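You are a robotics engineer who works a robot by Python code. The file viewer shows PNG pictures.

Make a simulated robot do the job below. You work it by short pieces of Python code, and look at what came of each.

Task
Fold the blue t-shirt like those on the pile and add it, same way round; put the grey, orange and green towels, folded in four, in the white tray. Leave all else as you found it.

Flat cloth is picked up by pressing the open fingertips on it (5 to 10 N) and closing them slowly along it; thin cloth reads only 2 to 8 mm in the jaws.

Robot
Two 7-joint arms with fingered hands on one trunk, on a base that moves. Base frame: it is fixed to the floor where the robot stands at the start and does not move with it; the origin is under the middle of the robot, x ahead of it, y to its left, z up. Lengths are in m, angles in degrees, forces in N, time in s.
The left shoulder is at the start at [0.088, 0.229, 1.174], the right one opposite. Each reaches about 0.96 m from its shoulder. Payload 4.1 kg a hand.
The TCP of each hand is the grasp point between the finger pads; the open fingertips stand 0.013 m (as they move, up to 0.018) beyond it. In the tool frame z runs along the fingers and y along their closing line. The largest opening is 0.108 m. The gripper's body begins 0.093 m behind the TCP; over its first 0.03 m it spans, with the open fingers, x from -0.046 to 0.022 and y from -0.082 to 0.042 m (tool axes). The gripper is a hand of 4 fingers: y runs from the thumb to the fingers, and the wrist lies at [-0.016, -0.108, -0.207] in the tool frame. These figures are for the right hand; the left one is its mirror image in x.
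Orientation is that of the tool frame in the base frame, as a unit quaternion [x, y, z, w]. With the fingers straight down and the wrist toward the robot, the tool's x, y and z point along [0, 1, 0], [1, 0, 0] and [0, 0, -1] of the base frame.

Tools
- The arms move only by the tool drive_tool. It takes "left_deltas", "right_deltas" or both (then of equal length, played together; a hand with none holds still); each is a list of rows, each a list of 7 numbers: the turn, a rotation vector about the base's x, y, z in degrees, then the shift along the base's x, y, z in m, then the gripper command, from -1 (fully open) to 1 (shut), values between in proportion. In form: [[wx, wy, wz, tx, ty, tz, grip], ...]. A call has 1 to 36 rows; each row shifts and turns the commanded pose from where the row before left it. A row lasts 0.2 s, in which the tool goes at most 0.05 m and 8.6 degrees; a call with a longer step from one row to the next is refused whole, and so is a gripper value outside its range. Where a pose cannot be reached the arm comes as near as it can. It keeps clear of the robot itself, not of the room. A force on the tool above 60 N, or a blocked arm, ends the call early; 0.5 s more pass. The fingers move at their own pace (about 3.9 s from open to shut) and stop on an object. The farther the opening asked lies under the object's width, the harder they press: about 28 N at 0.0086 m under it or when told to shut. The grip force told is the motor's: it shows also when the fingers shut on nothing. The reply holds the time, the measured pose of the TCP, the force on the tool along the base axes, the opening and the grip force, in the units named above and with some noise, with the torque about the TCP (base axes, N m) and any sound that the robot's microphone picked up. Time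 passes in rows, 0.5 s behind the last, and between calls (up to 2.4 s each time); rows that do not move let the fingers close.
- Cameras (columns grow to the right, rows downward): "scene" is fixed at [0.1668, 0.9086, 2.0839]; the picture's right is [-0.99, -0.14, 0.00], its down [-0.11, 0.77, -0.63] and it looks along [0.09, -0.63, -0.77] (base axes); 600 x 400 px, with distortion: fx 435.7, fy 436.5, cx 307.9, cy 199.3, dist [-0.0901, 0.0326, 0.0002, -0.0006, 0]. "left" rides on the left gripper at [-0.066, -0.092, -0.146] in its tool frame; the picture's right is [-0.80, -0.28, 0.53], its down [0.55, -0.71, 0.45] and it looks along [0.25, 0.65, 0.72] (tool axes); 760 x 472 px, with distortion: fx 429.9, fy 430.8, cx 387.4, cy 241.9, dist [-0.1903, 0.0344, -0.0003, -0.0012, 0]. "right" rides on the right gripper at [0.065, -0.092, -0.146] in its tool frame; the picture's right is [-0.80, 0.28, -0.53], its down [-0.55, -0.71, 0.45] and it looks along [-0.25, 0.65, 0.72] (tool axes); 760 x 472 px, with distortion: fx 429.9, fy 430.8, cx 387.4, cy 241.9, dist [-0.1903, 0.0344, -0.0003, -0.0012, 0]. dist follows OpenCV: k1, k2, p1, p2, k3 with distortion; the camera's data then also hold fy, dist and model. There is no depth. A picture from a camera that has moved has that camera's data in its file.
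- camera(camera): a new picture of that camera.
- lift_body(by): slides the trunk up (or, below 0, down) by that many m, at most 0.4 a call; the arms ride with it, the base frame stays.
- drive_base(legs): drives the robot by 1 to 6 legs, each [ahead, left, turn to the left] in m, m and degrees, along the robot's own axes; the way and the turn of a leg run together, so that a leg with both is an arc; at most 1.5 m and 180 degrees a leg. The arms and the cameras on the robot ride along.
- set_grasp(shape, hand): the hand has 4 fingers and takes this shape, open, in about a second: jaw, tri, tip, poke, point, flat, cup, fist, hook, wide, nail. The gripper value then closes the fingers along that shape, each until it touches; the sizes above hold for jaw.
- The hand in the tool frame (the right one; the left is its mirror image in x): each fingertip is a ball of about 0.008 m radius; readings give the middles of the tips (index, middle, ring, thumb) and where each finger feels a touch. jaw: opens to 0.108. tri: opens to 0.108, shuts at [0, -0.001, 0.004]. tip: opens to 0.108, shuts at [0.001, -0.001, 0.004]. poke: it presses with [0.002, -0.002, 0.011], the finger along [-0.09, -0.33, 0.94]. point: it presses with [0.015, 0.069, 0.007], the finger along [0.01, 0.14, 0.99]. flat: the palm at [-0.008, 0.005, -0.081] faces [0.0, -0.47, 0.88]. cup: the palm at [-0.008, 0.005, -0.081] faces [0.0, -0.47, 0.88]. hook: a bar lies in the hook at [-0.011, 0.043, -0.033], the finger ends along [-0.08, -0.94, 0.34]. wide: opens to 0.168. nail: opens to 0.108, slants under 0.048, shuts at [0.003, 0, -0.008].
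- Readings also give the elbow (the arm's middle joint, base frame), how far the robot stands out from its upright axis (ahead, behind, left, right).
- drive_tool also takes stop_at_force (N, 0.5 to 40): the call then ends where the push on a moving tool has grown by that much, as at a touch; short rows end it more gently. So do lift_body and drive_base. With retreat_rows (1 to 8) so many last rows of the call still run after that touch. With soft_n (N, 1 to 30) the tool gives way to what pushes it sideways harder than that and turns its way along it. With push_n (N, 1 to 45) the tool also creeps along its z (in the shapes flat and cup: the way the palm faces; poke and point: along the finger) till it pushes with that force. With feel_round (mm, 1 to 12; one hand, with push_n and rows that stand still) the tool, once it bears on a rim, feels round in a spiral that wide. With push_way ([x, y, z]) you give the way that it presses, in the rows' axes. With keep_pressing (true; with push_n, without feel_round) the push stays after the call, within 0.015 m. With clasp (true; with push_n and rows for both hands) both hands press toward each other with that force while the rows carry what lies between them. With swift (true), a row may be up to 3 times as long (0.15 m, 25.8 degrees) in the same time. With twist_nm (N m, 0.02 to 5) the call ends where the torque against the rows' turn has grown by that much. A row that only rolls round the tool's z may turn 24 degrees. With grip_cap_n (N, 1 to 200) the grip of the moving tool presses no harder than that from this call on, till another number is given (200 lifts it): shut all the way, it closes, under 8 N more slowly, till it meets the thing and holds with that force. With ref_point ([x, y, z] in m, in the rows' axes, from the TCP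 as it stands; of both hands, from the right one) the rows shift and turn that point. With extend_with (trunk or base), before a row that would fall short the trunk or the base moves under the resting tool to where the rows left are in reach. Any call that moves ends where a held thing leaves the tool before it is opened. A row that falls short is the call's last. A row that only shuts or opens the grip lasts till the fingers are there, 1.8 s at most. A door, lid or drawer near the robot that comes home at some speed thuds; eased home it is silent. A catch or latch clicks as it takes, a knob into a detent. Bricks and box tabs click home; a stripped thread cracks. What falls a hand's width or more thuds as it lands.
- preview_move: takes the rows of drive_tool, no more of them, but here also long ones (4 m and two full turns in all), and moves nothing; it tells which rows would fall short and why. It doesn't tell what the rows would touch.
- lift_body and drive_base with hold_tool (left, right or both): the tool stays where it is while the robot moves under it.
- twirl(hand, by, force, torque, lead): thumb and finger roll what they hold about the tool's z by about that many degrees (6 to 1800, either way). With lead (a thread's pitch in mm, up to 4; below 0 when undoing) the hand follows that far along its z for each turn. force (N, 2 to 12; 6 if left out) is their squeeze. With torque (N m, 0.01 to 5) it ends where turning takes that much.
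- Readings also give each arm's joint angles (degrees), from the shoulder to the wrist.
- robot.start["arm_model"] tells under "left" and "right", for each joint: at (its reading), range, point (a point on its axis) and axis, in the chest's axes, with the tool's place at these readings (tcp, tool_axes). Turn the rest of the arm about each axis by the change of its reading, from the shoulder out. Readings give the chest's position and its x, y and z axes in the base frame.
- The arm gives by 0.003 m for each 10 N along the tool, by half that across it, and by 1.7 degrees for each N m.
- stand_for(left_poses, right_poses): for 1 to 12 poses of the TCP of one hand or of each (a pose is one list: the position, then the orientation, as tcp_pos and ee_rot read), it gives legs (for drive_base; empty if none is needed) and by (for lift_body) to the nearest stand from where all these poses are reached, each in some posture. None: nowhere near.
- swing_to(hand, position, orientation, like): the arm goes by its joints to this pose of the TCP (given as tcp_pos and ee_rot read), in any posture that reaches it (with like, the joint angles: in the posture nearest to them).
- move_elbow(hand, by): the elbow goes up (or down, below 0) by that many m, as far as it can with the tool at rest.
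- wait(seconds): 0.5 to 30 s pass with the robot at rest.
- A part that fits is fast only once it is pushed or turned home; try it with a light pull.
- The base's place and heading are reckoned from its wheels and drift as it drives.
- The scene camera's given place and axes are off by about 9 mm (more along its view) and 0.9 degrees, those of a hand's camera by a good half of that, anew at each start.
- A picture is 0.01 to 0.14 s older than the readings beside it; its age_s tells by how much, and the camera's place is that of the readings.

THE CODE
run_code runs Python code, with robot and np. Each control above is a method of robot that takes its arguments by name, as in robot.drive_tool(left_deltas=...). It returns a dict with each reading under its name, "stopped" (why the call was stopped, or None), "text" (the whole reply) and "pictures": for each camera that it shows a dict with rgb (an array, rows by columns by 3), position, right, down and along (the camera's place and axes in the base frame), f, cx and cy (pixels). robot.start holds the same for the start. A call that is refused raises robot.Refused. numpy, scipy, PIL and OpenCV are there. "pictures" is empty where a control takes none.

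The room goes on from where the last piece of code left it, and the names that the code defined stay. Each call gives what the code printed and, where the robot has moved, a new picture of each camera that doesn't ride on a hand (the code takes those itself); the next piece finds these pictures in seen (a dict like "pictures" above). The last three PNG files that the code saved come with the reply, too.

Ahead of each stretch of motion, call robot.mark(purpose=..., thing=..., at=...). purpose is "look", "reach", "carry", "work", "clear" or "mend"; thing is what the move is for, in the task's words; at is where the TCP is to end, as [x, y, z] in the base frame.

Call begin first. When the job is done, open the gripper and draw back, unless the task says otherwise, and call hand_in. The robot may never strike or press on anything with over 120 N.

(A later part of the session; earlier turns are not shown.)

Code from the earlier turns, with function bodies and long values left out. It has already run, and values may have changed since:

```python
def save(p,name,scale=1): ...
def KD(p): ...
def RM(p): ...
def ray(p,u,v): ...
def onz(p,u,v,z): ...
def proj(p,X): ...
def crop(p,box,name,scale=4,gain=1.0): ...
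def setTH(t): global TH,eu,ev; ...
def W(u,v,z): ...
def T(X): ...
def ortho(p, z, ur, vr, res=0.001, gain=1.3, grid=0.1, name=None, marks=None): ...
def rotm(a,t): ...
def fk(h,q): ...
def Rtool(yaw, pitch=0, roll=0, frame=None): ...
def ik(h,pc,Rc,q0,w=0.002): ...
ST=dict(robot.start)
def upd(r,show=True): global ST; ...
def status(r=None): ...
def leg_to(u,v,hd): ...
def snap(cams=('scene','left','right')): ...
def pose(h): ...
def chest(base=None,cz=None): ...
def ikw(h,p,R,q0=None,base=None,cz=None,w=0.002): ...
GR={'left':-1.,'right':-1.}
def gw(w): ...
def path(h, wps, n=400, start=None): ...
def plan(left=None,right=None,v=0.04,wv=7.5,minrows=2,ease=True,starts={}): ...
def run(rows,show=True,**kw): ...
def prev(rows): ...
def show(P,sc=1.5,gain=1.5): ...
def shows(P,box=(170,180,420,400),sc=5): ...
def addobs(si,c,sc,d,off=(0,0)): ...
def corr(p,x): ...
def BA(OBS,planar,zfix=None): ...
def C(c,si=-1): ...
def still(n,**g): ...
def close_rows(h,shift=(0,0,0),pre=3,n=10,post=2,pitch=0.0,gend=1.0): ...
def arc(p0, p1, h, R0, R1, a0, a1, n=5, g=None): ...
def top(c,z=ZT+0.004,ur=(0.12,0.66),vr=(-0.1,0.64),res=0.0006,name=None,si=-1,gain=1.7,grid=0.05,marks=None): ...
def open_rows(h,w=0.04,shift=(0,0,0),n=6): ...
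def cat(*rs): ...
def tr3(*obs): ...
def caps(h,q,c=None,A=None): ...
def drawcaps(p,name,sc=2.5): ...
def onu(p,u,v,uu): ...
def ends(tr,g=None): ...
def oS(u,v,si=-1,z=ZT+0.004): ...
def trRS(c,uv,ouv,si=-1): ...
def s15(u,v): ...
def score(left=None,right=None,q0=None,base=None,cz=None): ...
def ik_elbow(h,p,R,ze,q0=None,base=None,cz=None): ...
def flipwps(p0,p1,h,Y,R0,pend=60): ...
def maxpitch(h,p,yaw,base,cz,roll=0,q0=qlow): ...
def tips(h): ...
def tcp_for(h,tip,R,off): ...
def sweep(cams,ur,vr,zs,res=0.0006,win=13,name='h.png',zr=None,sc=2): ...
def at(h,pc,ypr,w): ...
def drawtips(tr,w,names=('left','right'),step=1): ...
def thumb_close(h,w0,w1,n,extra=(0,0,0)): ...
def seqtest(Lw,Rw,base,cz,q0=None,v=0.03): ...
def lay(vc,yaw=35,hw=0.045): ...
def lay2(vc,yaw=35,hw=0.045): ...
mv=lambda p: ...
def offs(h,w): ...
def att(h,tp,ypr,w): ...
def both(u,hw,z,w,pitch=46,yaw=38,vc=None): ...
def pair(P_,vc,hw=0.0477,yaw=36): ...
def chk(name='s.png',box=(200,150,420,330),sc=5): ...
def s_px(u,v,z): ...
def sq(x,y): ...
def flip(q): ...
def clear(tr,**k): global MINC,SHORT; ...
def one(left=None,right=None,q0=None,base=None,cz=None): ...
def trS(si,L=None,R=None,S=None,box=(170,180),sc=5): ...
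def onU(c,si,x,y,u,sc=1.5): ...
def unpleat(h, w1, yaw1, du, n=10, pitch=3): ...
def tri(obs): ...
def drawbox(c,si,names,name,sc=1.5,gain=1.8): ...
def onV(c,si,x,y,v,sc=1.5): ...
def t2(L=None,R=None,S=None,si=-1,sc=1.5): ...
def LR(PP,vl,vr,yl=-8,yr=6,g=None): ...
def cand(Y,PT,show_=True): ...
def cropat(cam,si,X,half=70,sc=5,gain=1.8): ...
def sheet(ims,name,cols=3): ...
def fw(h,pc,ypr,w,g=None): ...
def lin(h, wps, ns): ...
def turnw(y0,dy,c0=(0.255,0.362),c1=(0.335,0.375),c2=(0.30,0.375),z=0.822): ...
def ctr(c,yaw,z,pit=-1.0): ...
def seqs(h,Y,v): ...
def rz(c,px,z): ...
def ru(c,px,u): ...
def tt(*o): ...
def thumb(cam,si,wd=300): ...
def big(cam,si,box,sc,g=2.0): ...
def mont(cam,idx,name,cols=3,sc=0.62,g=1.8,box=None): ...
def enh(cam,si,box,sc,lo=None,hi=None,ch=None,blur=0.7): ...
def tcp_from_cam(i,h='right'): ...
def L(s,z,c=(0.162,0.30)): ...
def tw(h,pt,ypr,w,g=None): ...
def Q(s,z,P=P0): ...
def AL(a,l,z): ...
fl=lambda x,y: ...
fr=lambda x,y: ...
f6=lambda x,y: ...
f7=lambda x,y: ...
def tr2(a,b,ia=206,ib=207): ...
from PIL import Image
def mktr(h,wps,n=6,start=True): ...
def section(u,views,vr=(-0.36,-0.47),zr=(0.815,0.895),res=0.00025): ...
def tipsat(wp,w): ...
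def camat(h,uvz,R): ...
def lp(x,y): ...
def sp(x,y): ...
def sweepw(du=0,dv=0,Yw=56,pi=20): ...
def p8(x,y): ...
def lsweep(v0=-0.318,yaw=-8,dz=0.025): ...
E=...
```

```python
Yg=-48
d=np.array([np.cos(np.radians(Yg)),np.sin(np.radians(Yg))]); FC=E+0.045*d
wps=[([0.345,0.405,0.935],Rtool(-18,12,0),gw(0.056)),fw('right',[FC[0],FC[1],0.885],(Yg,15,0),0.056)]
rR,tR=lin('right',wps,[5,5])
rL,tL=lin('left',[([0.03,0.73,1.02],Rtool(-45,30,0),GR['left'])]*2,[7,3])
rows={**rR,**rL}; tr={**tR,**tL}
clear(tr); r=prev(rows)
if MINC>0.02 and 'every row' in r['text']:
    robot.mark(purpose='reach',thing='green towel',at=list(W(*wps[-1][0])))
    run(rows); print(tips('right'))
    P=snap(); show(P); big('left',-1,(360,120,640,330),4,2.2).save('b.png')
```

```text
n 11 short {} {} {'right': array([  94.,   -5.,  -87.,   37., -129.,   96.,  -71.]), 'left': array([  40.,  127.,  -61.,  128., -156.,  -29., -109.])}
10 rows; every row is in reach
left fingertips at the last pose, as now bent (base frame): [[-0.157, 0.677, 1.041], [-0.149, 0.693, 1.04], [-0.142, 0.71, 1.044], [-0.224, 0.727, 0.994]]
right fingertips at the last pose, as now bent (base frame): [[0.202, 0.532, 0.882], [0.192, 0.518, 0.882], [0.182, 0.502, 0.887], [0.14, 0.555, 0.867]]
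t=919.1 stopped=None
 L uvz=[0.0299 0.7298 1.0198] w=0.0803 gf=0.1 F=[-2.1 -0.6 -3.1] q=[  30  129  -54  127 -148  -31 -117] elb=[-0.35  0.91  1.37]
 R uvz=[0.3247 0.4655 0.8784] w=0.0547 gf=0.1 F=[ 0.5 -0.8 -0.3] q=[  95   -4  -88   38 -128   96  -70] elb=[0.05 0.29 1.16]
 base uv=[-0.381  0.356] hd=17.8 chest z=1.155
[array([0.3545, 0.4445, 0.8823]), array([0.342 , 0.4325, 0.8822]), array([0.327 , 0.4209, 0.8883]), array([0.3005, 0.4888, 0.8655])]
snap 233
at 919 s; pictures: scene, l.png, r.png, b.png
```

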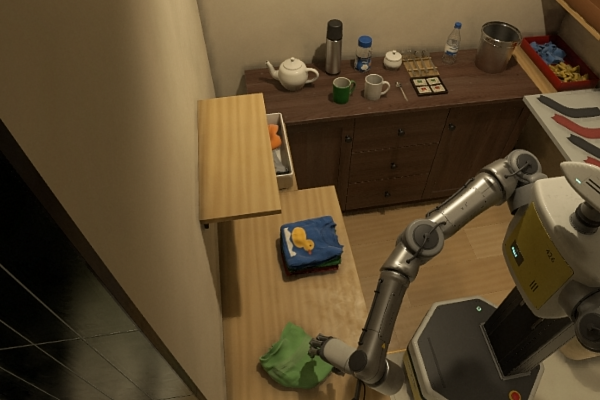

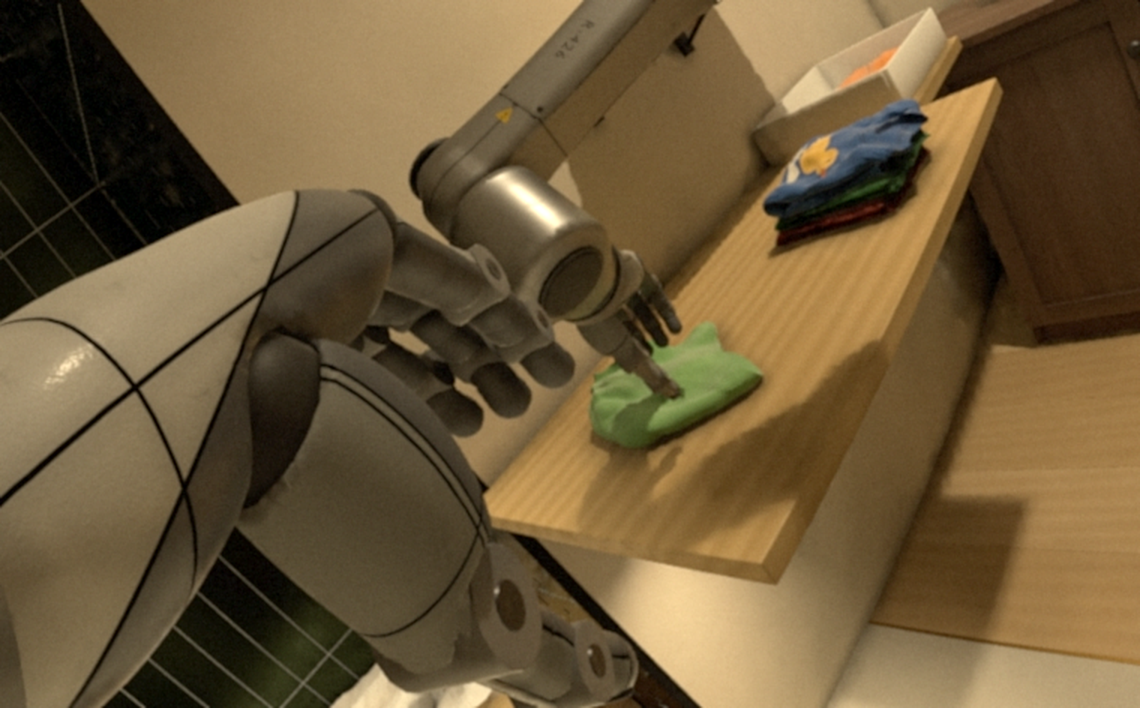

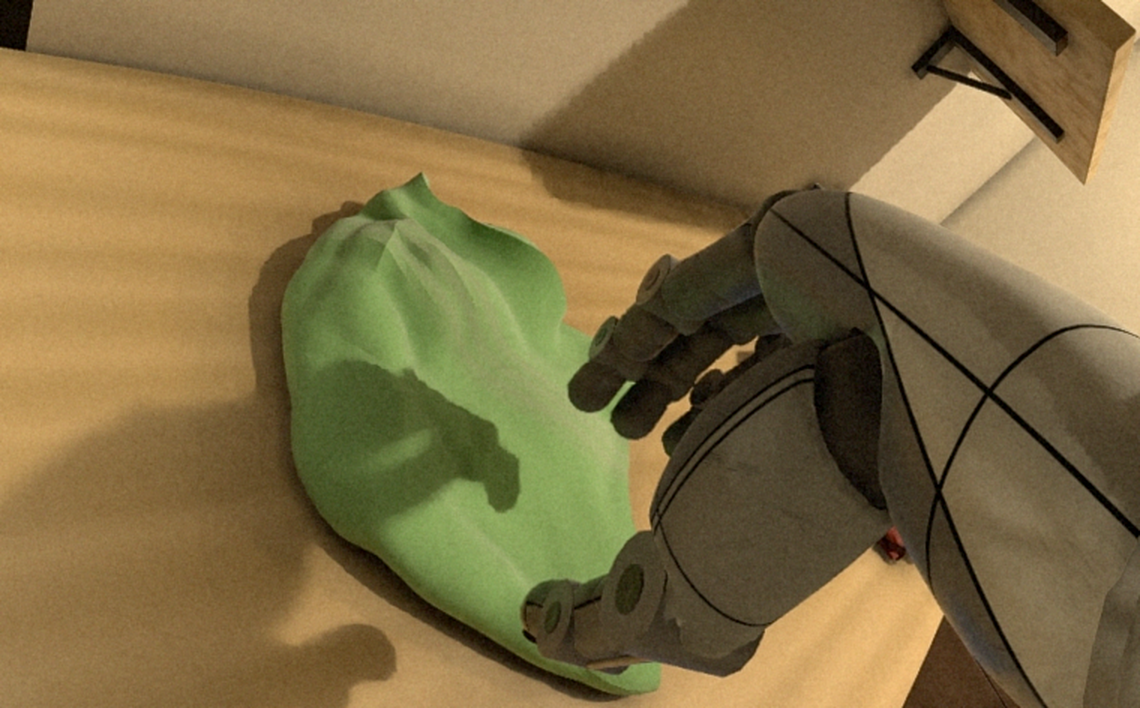

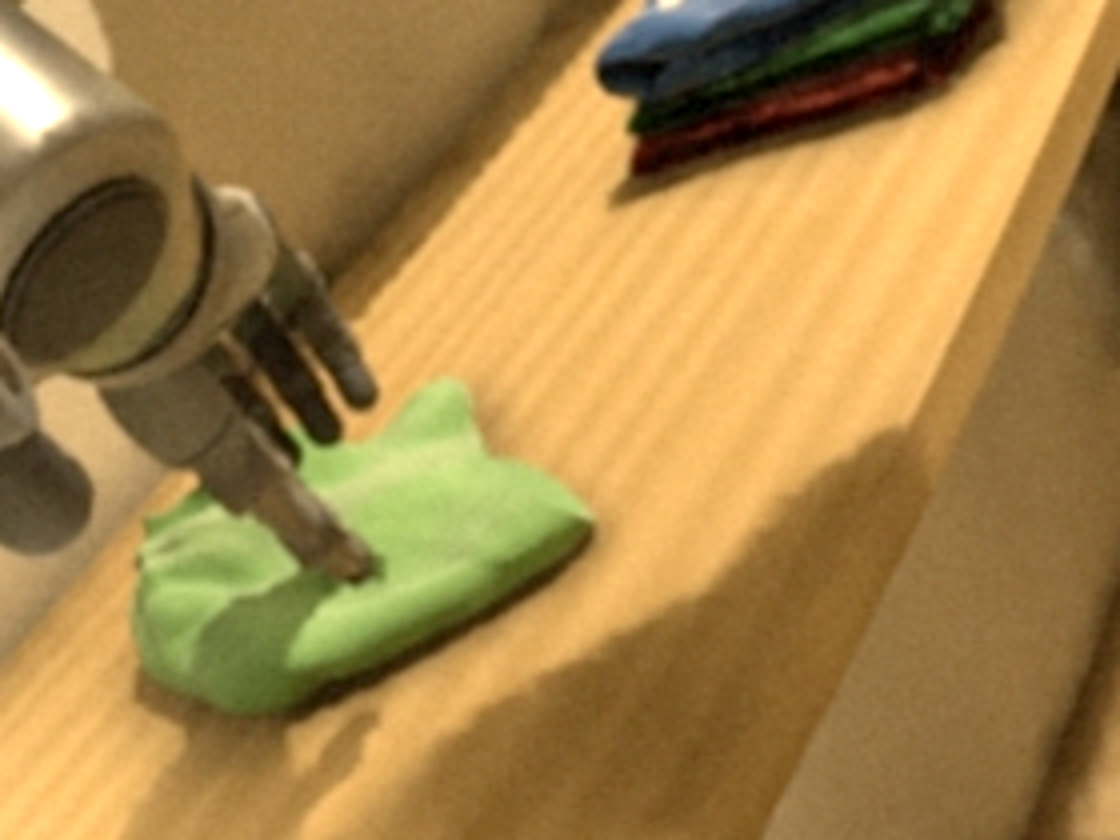

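```python
top('right',z=0.824,ur=(0.21,0.57),vr=(0.26,0.58),res=0.0004,name='a.png',si=233,gain=2.0)
big('right',233,(180,300,460,472),4.2,2.6).save('c.png')
print(tri([('right',233,421/1.5,174/1.5),('right',232,425/1.5,284/1.5)]))
print(tri([('right',233,658/1.5,690/1.5),('right',232,60/1.5,660/1.5)]))
```

```text
(array([0.498, 0.425, 0.85 ]), [0.0001, 0.0001])
(array([0.261, 0.421, 0.82 ]), [0.0013, 0.0013])
at 919 s; pictures: a.png, c.png
```

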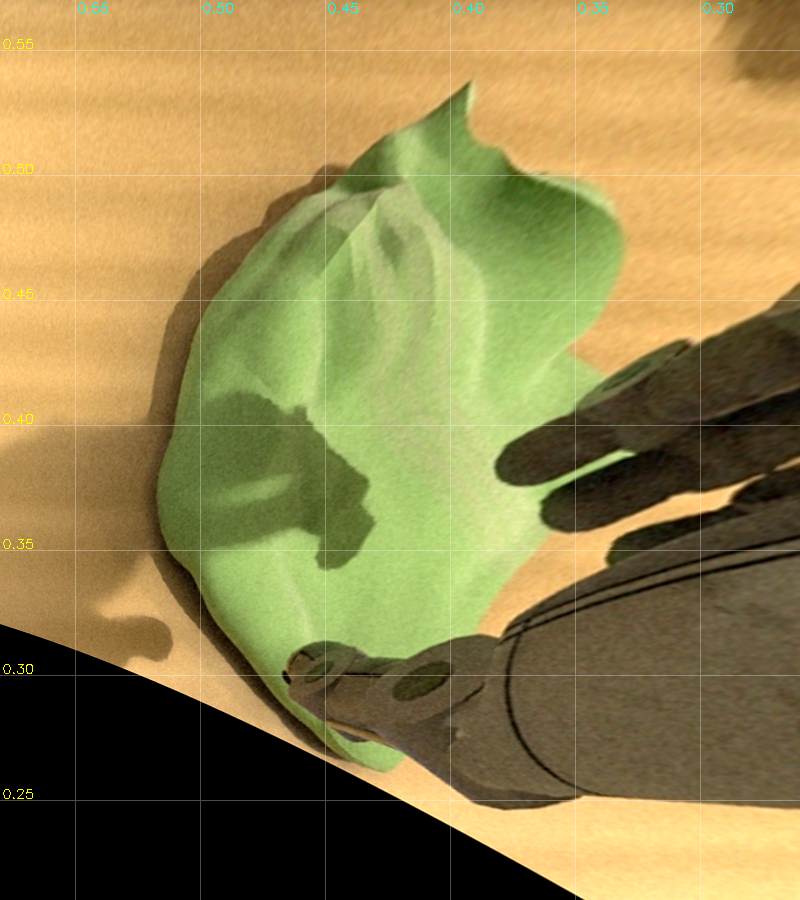

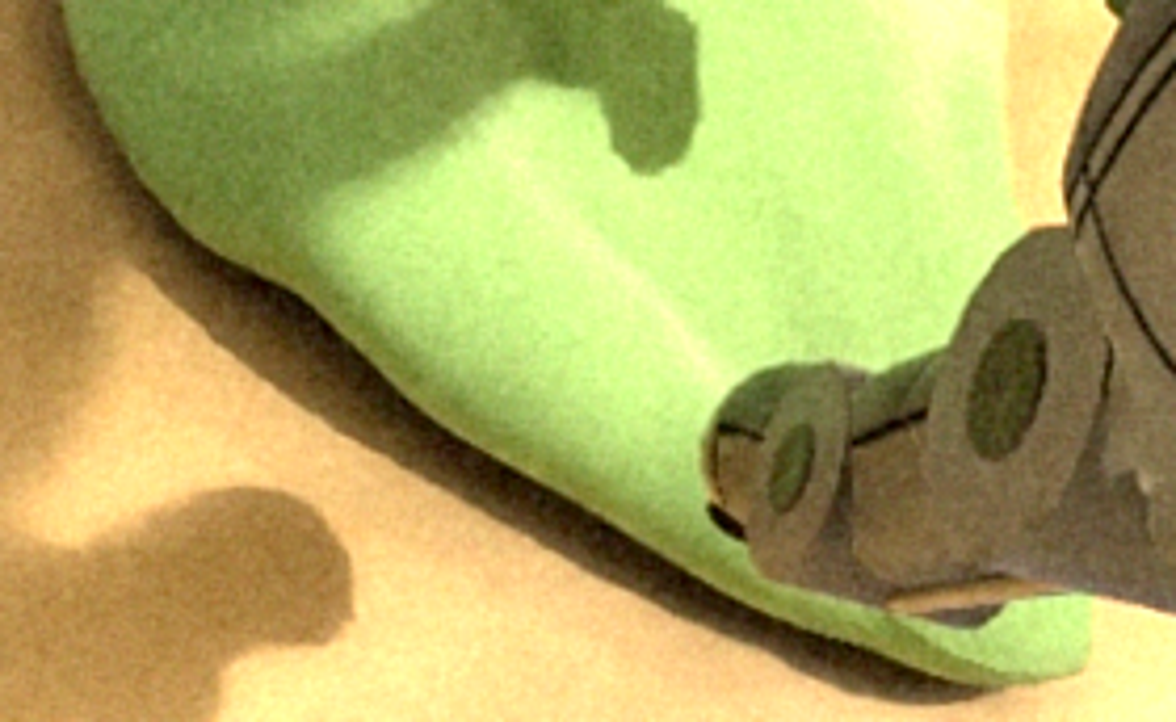

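```python
E=np.array([0.319,0.487]); FC=E+0.058*d
wps=[fw('right',[FC[0],FC[1],0.86],(Yg,13,0),0.062),fw('right',[FC[0],FC[1],0.8385],(Yg,13.5,0),0.062),
     fw('right',[FC[0],FC[1],0.838],(Yg,17.5,0),0.042),fw('right',[FC[0],FC[1],0.838],(Yg,23,0),0.027)]
for wp,w in zip(wps,(0.062,0.062,0.042,0.027)): print(tipsat(wp,w))
rows,tr=lin('right',wps,[2,3,4,4])
clear(tr); r=prev(rows)
if MINC>-0.001 and 'every row' in r['text']:
    robot.mark(purpose='reach',thing='green towel',at=list(W(*wps[-1][0])))
    run(rows,grip_cap_n=16); print(tips('right'))
    P=snap(); big('right',-1,(150,180,600,472),2.8,2.2).save('a.png'); big('left',-1,(380,180,560,320),6,2.2).save('b.png')
```

```text
[array([0.3647, 0.4502, 0.86  ]), array([0.351 , 0.4371, 0.8601]), array([0.3047, 0.498 , 0.8441])]
[array([0.3647, 0.4502, 0.8385]), array([0.351 , 0.4371, 0.8386]), array([0.3048, 0.4979, 0.822 ])]
[array([0.3648, 0.4501, 0.838 ]), array([0.351 , 0.4371, 0.8382]), array([0.3194, 0.4839, 0.822 ])]
[array([0.3649, 0.45  , 0.8381]), array([0.3509, 0.4371, 0.8382]), array([0.3305, 0.4732, 0.8223])]
n 14 short {} {} {'right': array([  90.,  -14.,  -92.,   20., -135.,   90.,  -73.])}
13 rows; every row is in reach
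right fingertips at the last pose, as now bent (base frame): [[0.223, 0.532, 0.843], [0.215, 0.517, 0.843], [0.204, 0.501, 0.848], [0.16, 0.556, 0.817]]
t=922.1 stopped=None
 L uvz=[0.0303 0.7295 1.0197] w=0.0803 gf=0.1 F=[-1.5  0.  -2.7] q=[  30  129  -53  127 -148  -31 -116] elb=[-0.35  0.91  1.37]
 R uvz=[0.3456 0.46   0.8338] w=0.0252 gf=2.9 F=[-0.7  0.8  0.3] q=[  90  -12  -89   24 -139   92  -72] elb=[0.03 0.33 1.11]
 base uv=[-0.381  0.356] hd=17.8 chest z=1.155
[array([0.3637, 0.4518, 0.8373]), array([0.3523, 0.4385, 0.8369]), array([0.3351, 0.4302, 0.84  ]), array([0.3368, 0.4703, 0.8257])]
snap 234
at 922 s; pictures: scene, a.png, b.png
```

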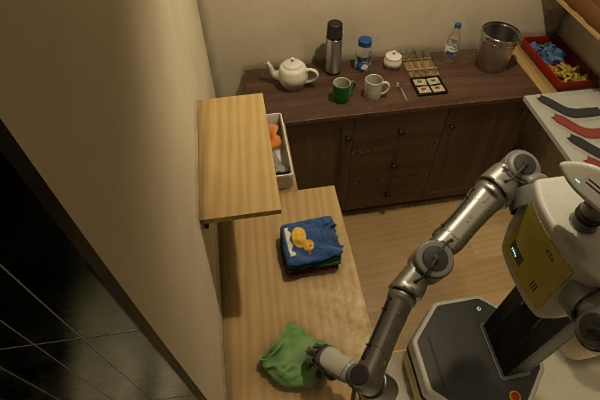

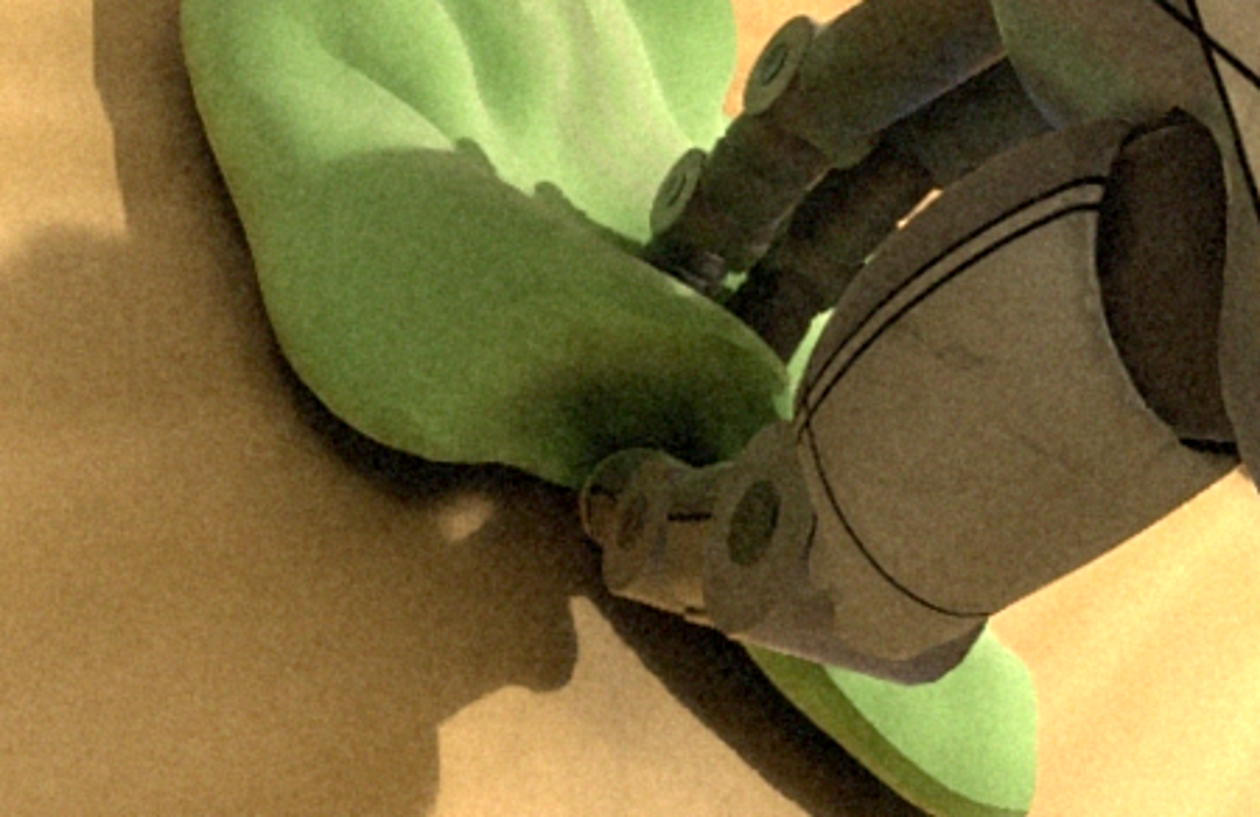

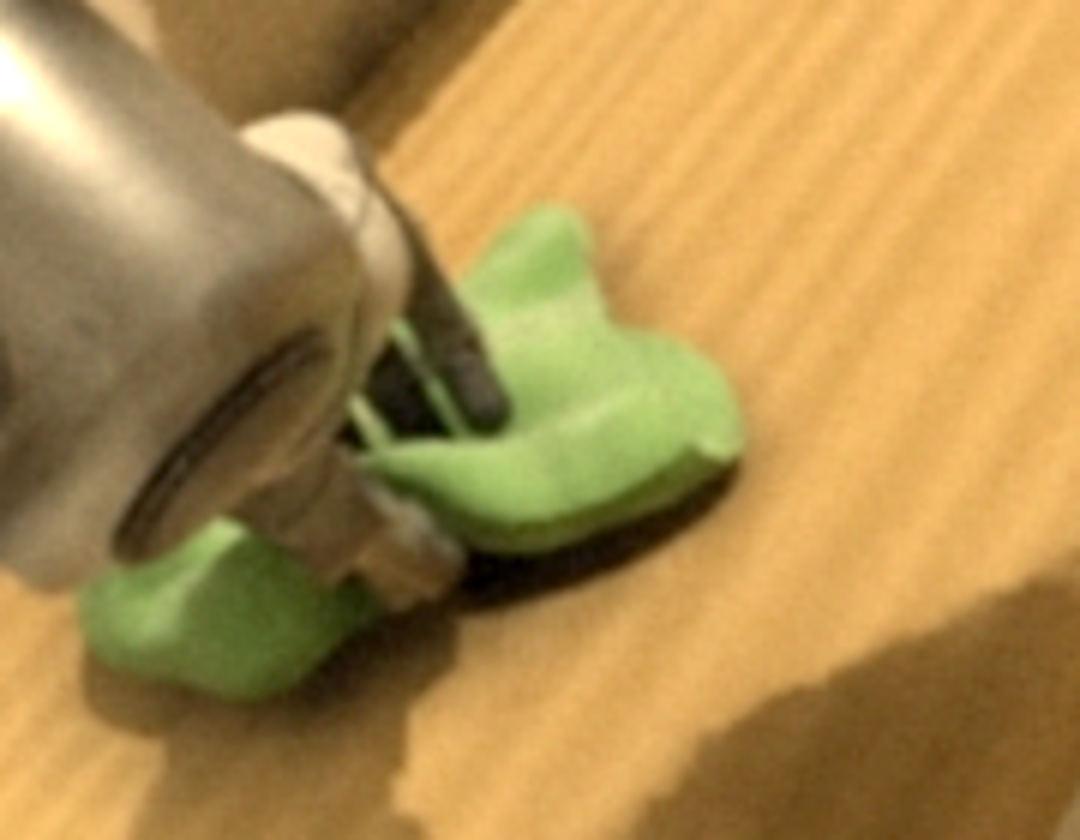

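```python
wps=[fw('right',[FC[0],FC[1],0.837],(Yg,28,0),0.018),fw('right',[FC[0],FC[1],0.8365],(Yg,30,0),0.012,1.0)]
wps.append(wps[-1])
p=np.array(wps[-1][0])
wps+= [(p+[-0.004,0.004,0.035],Rtool(Yg,28,0),1.0),(p+[-0.012,0.008,0.085],Rtool(Yg+4,24,0),1.0)]
rows,tr=lin('right',wps,[2,2,3,3,3])
clear(tr); r=prev(rows)
if MINC>-0.001 and 'every row' in r['text']:
    robot.mark(purpose='carry',thing='green towel',at=list(W(*wps[-1][0])))
    run(rows,grip_cap_n=16); print(tips('right'))
    P=snap(); big('right',-1,(100,180,600,472),2.5,2.2).save('a.png'); big('left',-1,(380,160,560,320),6,2.2).save('b.png'); shows(P,(220,280,400,400),6)
```

```text
n 14 short {} {} {'right': array([  97.,   -3.,  -88.,   42., -135.,   99.,  -72.])}
13 rows; every row is in reach
right fingertips at the last pose, as now bent (base frame): [[0.201, 0.541, 0.923], [0.194, 0.524, 0.923], [0.181, 0.511, 0.925], [0.168, 0.548, 0.91]]
t=924.0 stopped=stopped in row 4 (right hand): the arm was blocked (arm near the robot's body); the commanded pose is now the measured one
 L uvz=[0.0299 0.7292 1.0201] w=0.0803 gf=0.1 F=[-1.7 -0.9 -3.4] q=[  30  129  -53  127 -148  -31 -116] elb=[-0.35  0.91  1.37]
 R uvz=[0.3463 0.4582 0.8338] w=0.0131 gf=16.2 F=[ 2.  -0.1  0.4] q=[  86  -14  -78   24 -155   95  -74] elb=[0.02 0.33 1.1 ]
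 base uv=[-0.381  0.356] hd=17.8 chest z=1.155
[array([0.3616, 0.4536, 0.8359]), array([0.3491, 0.4418, 0.8375]), array([0.3323, 0.432 , 0.8387]), array([0.3443, 0.464 , 0.8298])]
snap 235
at 924 s; pictures: scene, a.png, b.png, s.png
```

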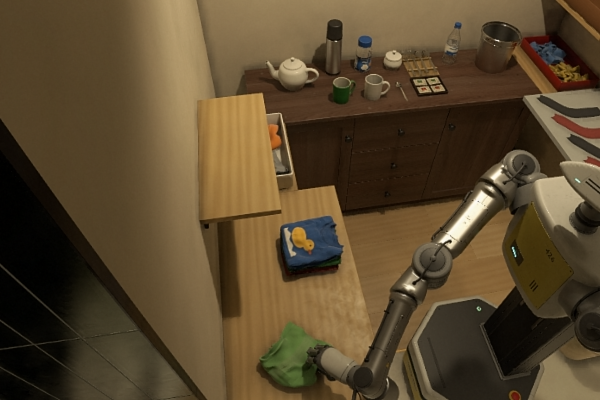

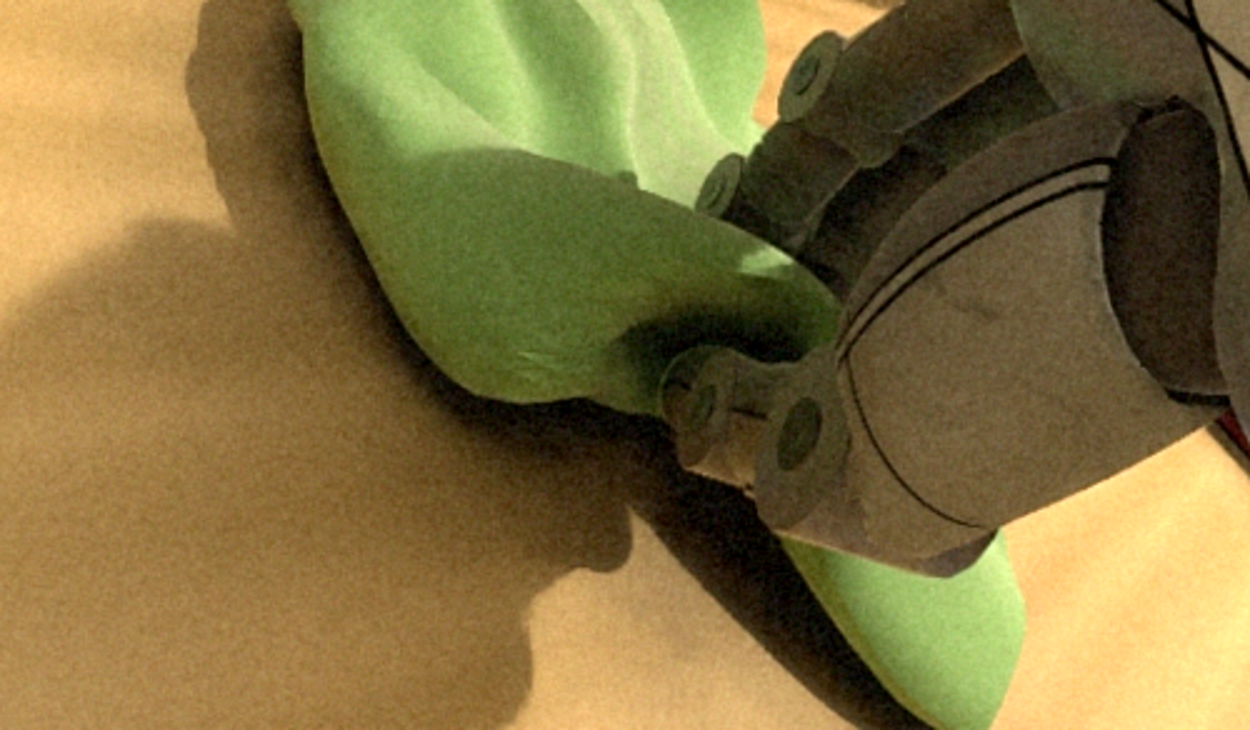

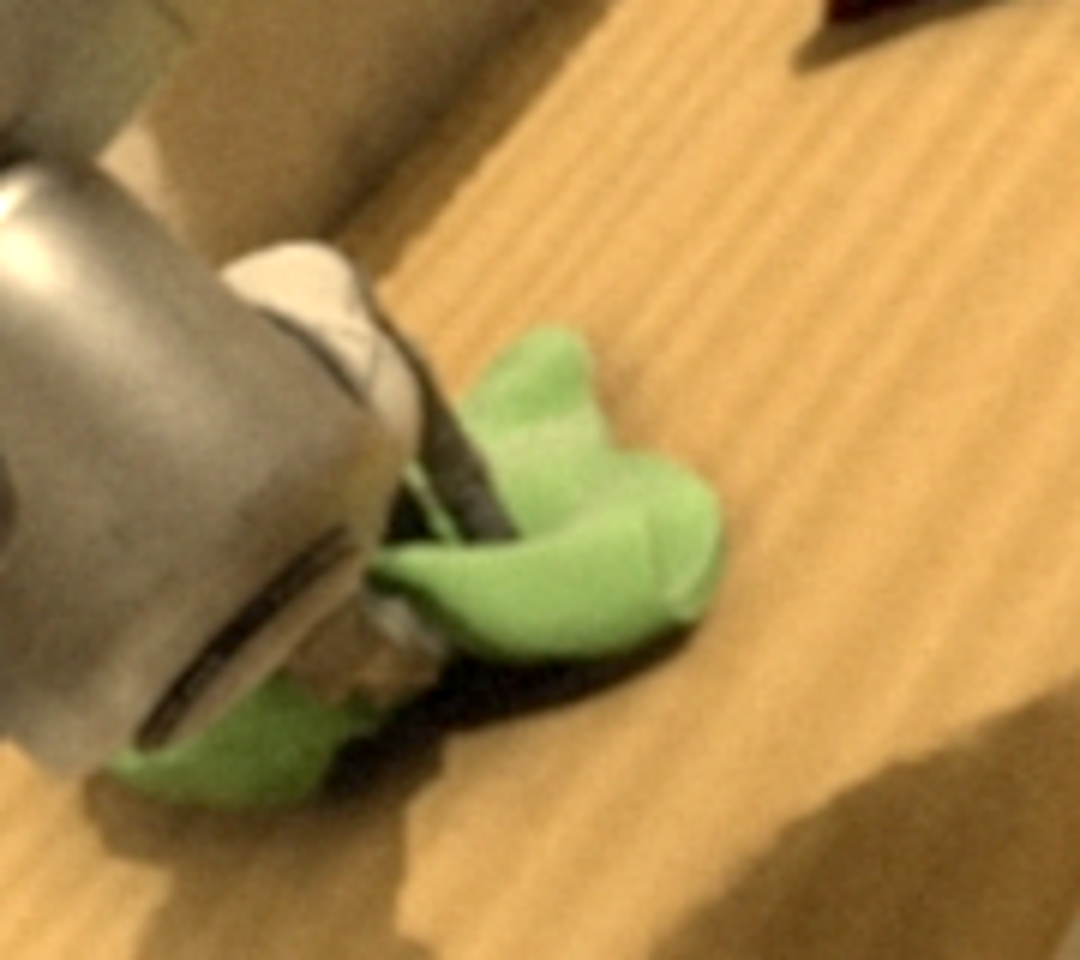

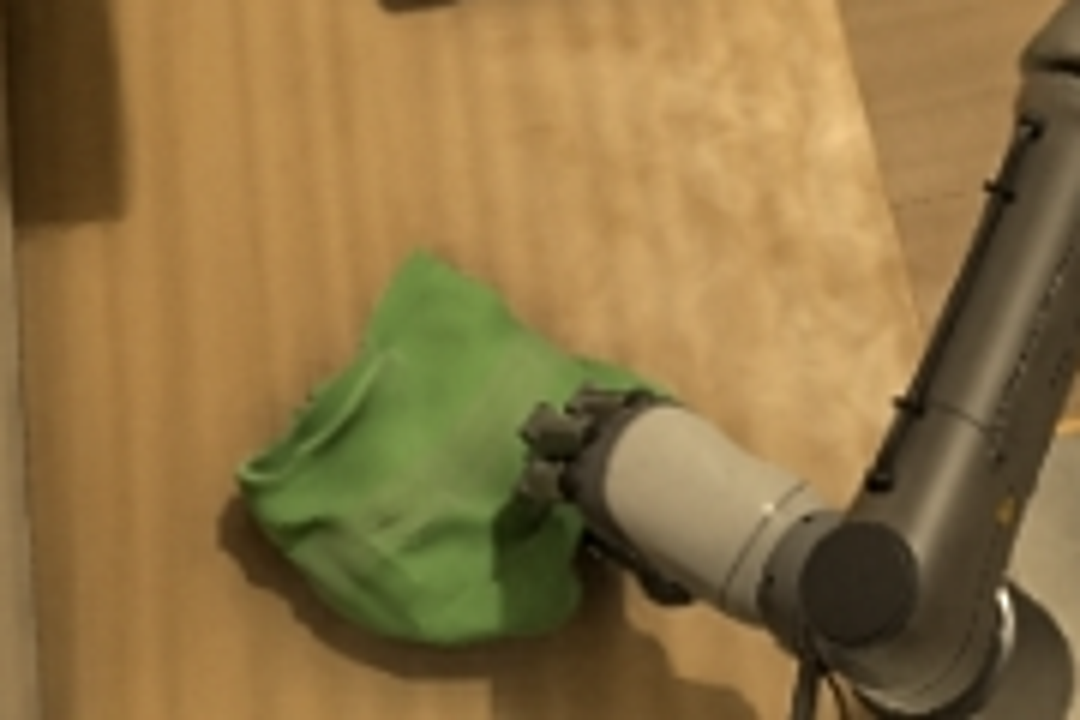

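```python
wps=[([0.341,0.452,0.868],Rtool(-44,25,0),1.0),([0.332,0.435,0.925],Rtool(-36,22,0),1.0)]
rows,tr=lin('right',wps,[3,3])
clear(tr); r=prev(rows)
if 'every row' in r['text']:
    robot.mark(purpose='carry',thing='green towel',at=list(W(*wps[-1][0])))
    run(rows); print(tips('right'))
    P=snap(); big('right',-1,(100,180,600,472),2.5,2.2).save('a.png'); big('left',-1,(380,160,560,320),6,2.2).save('b.png'); shows(P,(220,280,400,400),6)
```

```text
n 7 short {} {} {'right': array([  91.,    8.,  -78.,   62., -146.,  102.,  -76.])}
6 rows; every row is in reach
right fingertips at the last pose, as now bent (base frame): [[0.201, 0.519, 0.926], [0.195, 0.501, 0.927], [0.185, 0.485, 0.929], [0.18, 0.518, 0.922]]
t=925.7 stopped=None
 L uvz=[0.0299 0.7292 1.0202] w=0.0803 gf=0.1 F=[-2.6 -0.7 -1.7] q=[  29  129  -53  127 -147  -32 -117] elb=[-0.35  0.91  1.37]
 R uvz=[0.3313 0.434  0.9253] w=0.0094 gf=16.1 F=[ 1.2  1.4 -2.3] q=[  97    8  -88   62 -135   98  -70] elb=[0.08 0.22 1.2 ]
 base uv=[-0.381  0.356] hd=17.8 chest z=1.154
[array([0.3463, 0.4339, 0.9261]), array([0.3362, 0.418 , 0.9265]), array([0.322 , 0.4077, 0.9269]), array([0.328 , 0.4394, 0.9217])]
snap 236
at 926 s; pictures: scene, a.png, b.png, s.png
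```

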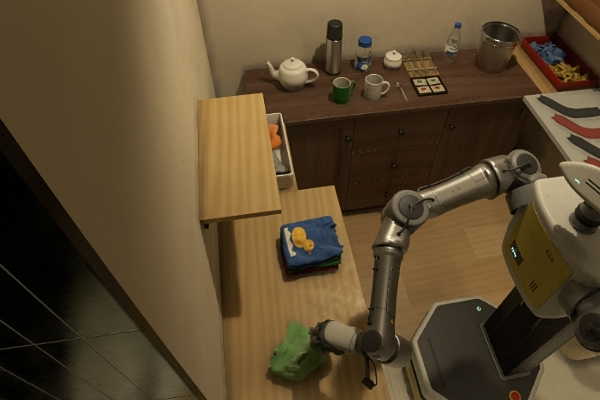

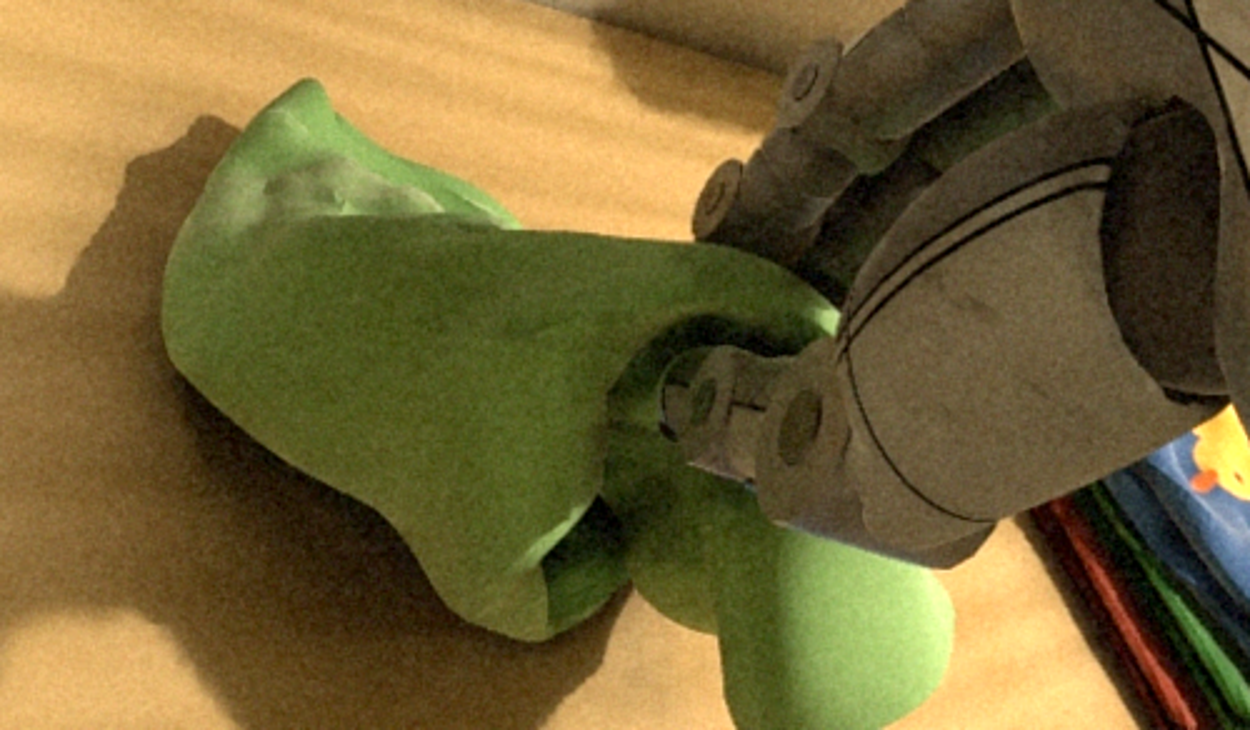

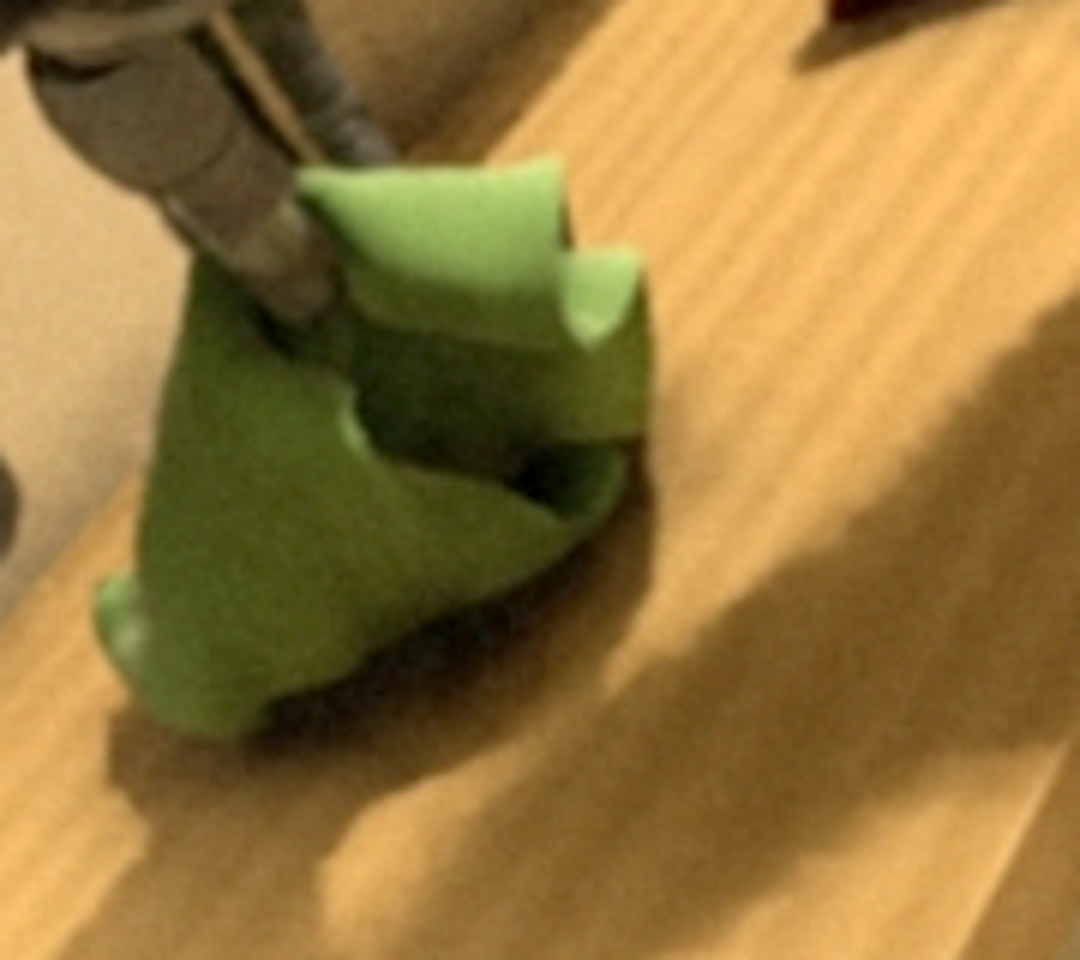

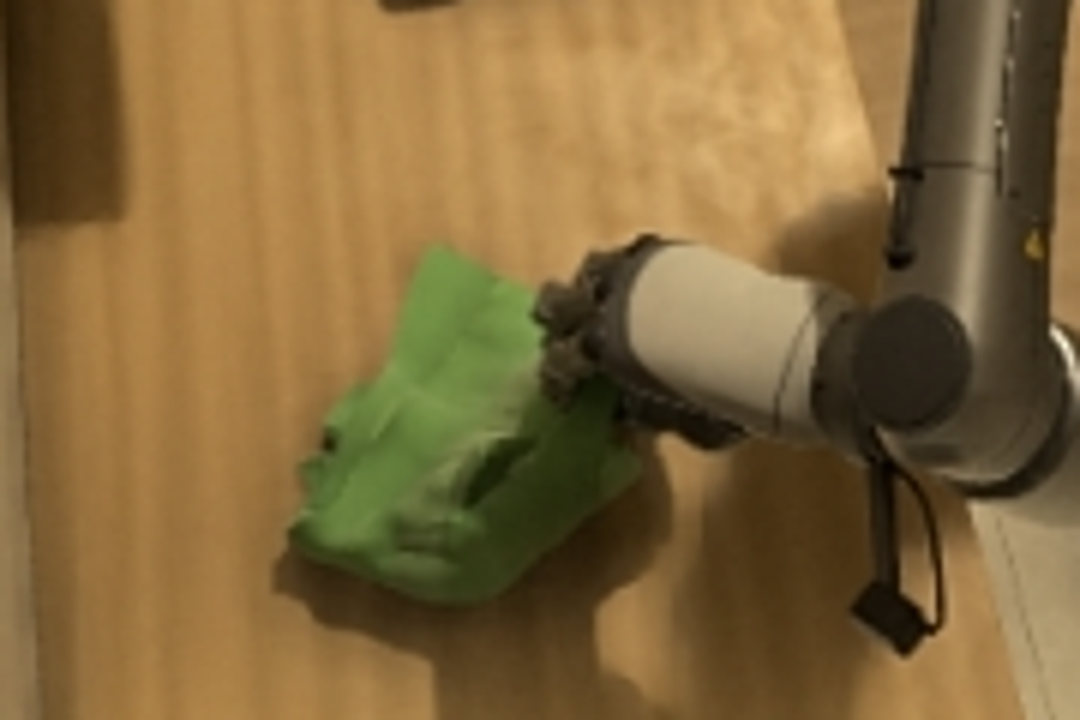

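```python
def flipw(Ye,pi=18,du=0,dv=0):
    L=[((0.35,0.36,1.0),(-5,pi,0)),((0.39,0.29,1.05),(35,pi,0)),((0.43,0.26,1.05),(75,pi,0)),((0.44,0.27,1.01),(min(Ye,105),pi,0)),((0.40,0.32,0.95),(Ye,pi,0)),((0.33,0.37,0.89),(Ye,pi,0)),((0.25,0.40,0.86),(Ye,pi,0)),((0.16,0.415,0.84),(Ye,pi,0))]
    return [([p[0]+du,p[1]+dv,p[2]],Rtool(*o),1.0) for p,o in L]
for Ye in (90,110,130,150):
  for du,dv in ((0,0),(-0.06,-0.08)):
    rows,tr=lin('right',flipw(Ye,18,du,dv),[4,5,5,4,5,3,3,3])
    print(Ye,du,dv)
    try:
        r=robot.preview_move(**rows); print('  ',r['text'].split('\n')[0][:260])
    except Exception as e: print(e)
    if du==0: clear(tr)
```

```text
90 0 0
   right hand would fall short: row 10, 11, 12, 13, 14, 15, 16, 17, 18 (row 10: joint 7 at its end (1 is at the shoulder); short by 0.008 m and 6.0 degrees; another posture of the arm reaches the last pose; with extend_with the robot looks for a place from which 
n 33 short {'right': ((0.035), (27.7), 13)} {('right', 'shelf'): ((-0.045), 'wrist', 19), ('right', 'brk1'): ((-0.026), 'wrist', 19)} {'right': array([ 104.,   32., -125.,   91., -138.,  -23., -126.])}
90 -0.06 -0.08
   every row is in reach
110 0 0
   right hand would fall short: row 10, 11, 12, 13, 14, 15, 16, 17, 18 (row 10: joint 7 at its end (1 is at the shoulder); short by 0.008 m and 6.0 degrees; another posture of the arm reaches the last pose; with extend_with the robot looks for a place from which 
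n 33 short {'right': ((0.035), (27.7), 13)} {('right', 'shelf'): ((-0.043), 'wrist', 19), ('right', 'brk1'): ((-0.018), 'wrist', 19)} {'right': array([ 107.,   23., -132.,   79., -145.,  -46., -124.])}
110 -0.06 -0.08
   right hand would fall short: row 18 (row 18: joint 5 at its end (1 is at the shoulder); short by 0.008 m and 6.0 degrees; another posture of the arm reaches the last pose; with extend_with the robot looks for a place from which the rows are in reach)
130 0 0
   right hand would fall short: row 10, 11, 12, 13, 14, 15, 16, 17, 18, 19, 20, 21, 22, 23 (row 10: joint 7 at its end (1 is at the shoulder); short by 0.008 m and 6.0 degrees; another posture of the arm reaches the last pose; with extend_with the robot looks for
n 33 short {'right': ((0.044), (14.4), 23)} {('right', 'shelf'): ((-0.041), 'wrist', 19), ('right', 'brk1'): ((-0.015), 'wrist', 19)} {'right': array([ 107.,   13., -138.,   64., -149.,  -68., -128.])}
130 -0.06 -0.08
   right hand would fall short: row 18, 19, 20, 21, 22, 23 (row 18: joint 5 at its end (1 is at the shoulder); short by 0.008 m and 6.0 degrees; another posture of the arm reaches the last pose; with extend_with the robot looks for a place from which the rows are
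150 0 0
   right hand would fall short: row 10, 11, 12, 13, 14, 15, 16, 17, 18, 19, 20, 21, 22, 23, 24, 25, 26, 27, 28, 29, 30, 31, 32 (row 10: joint 7 at its end (1 is at the shoulder); short by 0.008 m and 6.0 degrees; another posture of the arm reaches the last pose; 
n 33 short {'right': ((0.063), (20.3), 23)} {('right', 'shelf'): ((-0.039), 'wrist', 19), ('right', 'brk1'): ((-0.013), 'wrist', 18)} {'right': array([ 105.,    4., -142.,   48., -154.,  -87., -134.])}
150 -0.06 -0.08
   right hand would fall short: row 18, 19, 20, 21, 22, 23, 24, 25, 26 (row 18: joint 5 at its end (1 is at the shoulder); short by 0.008 m and 6.0 degrees; another posture of the arm reaches the last pose; with extend_with the robot looks for a place from which
at 926 s; pictures: scene
```

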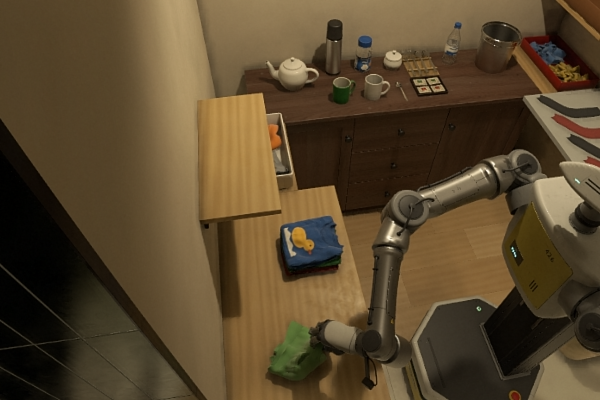

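```python
def sheet2(cam,idx,name,cols=4,sc=0.45,g=1.6,box=(0,0,760,472)):
    ims=[big(cam,i,box,sc,g) for i in idx]; w,h=ims[0].size
    M=Image.new('RGB',(w*cols,h*((len(ims)+cols-1)//cols)))
    from PIL import ImageDraw
    for k,im in enumerate(ims):
        ImageDraw.Draw(im).text((3,3),str(idx[k]),fill=(255,255,0)); M.paste(im,((k%cols)*w,(k//cols)*h))
    M.save(name)
sheet2('scene',list(range(146,176)),'a.png',6,1.3,1.4,(215,240,395,400))
sheet2('right',list(range(160,180)),'b.png',4,0.46,1.6)
```

```text
at 926 s; pictures: a.png, b.png
```

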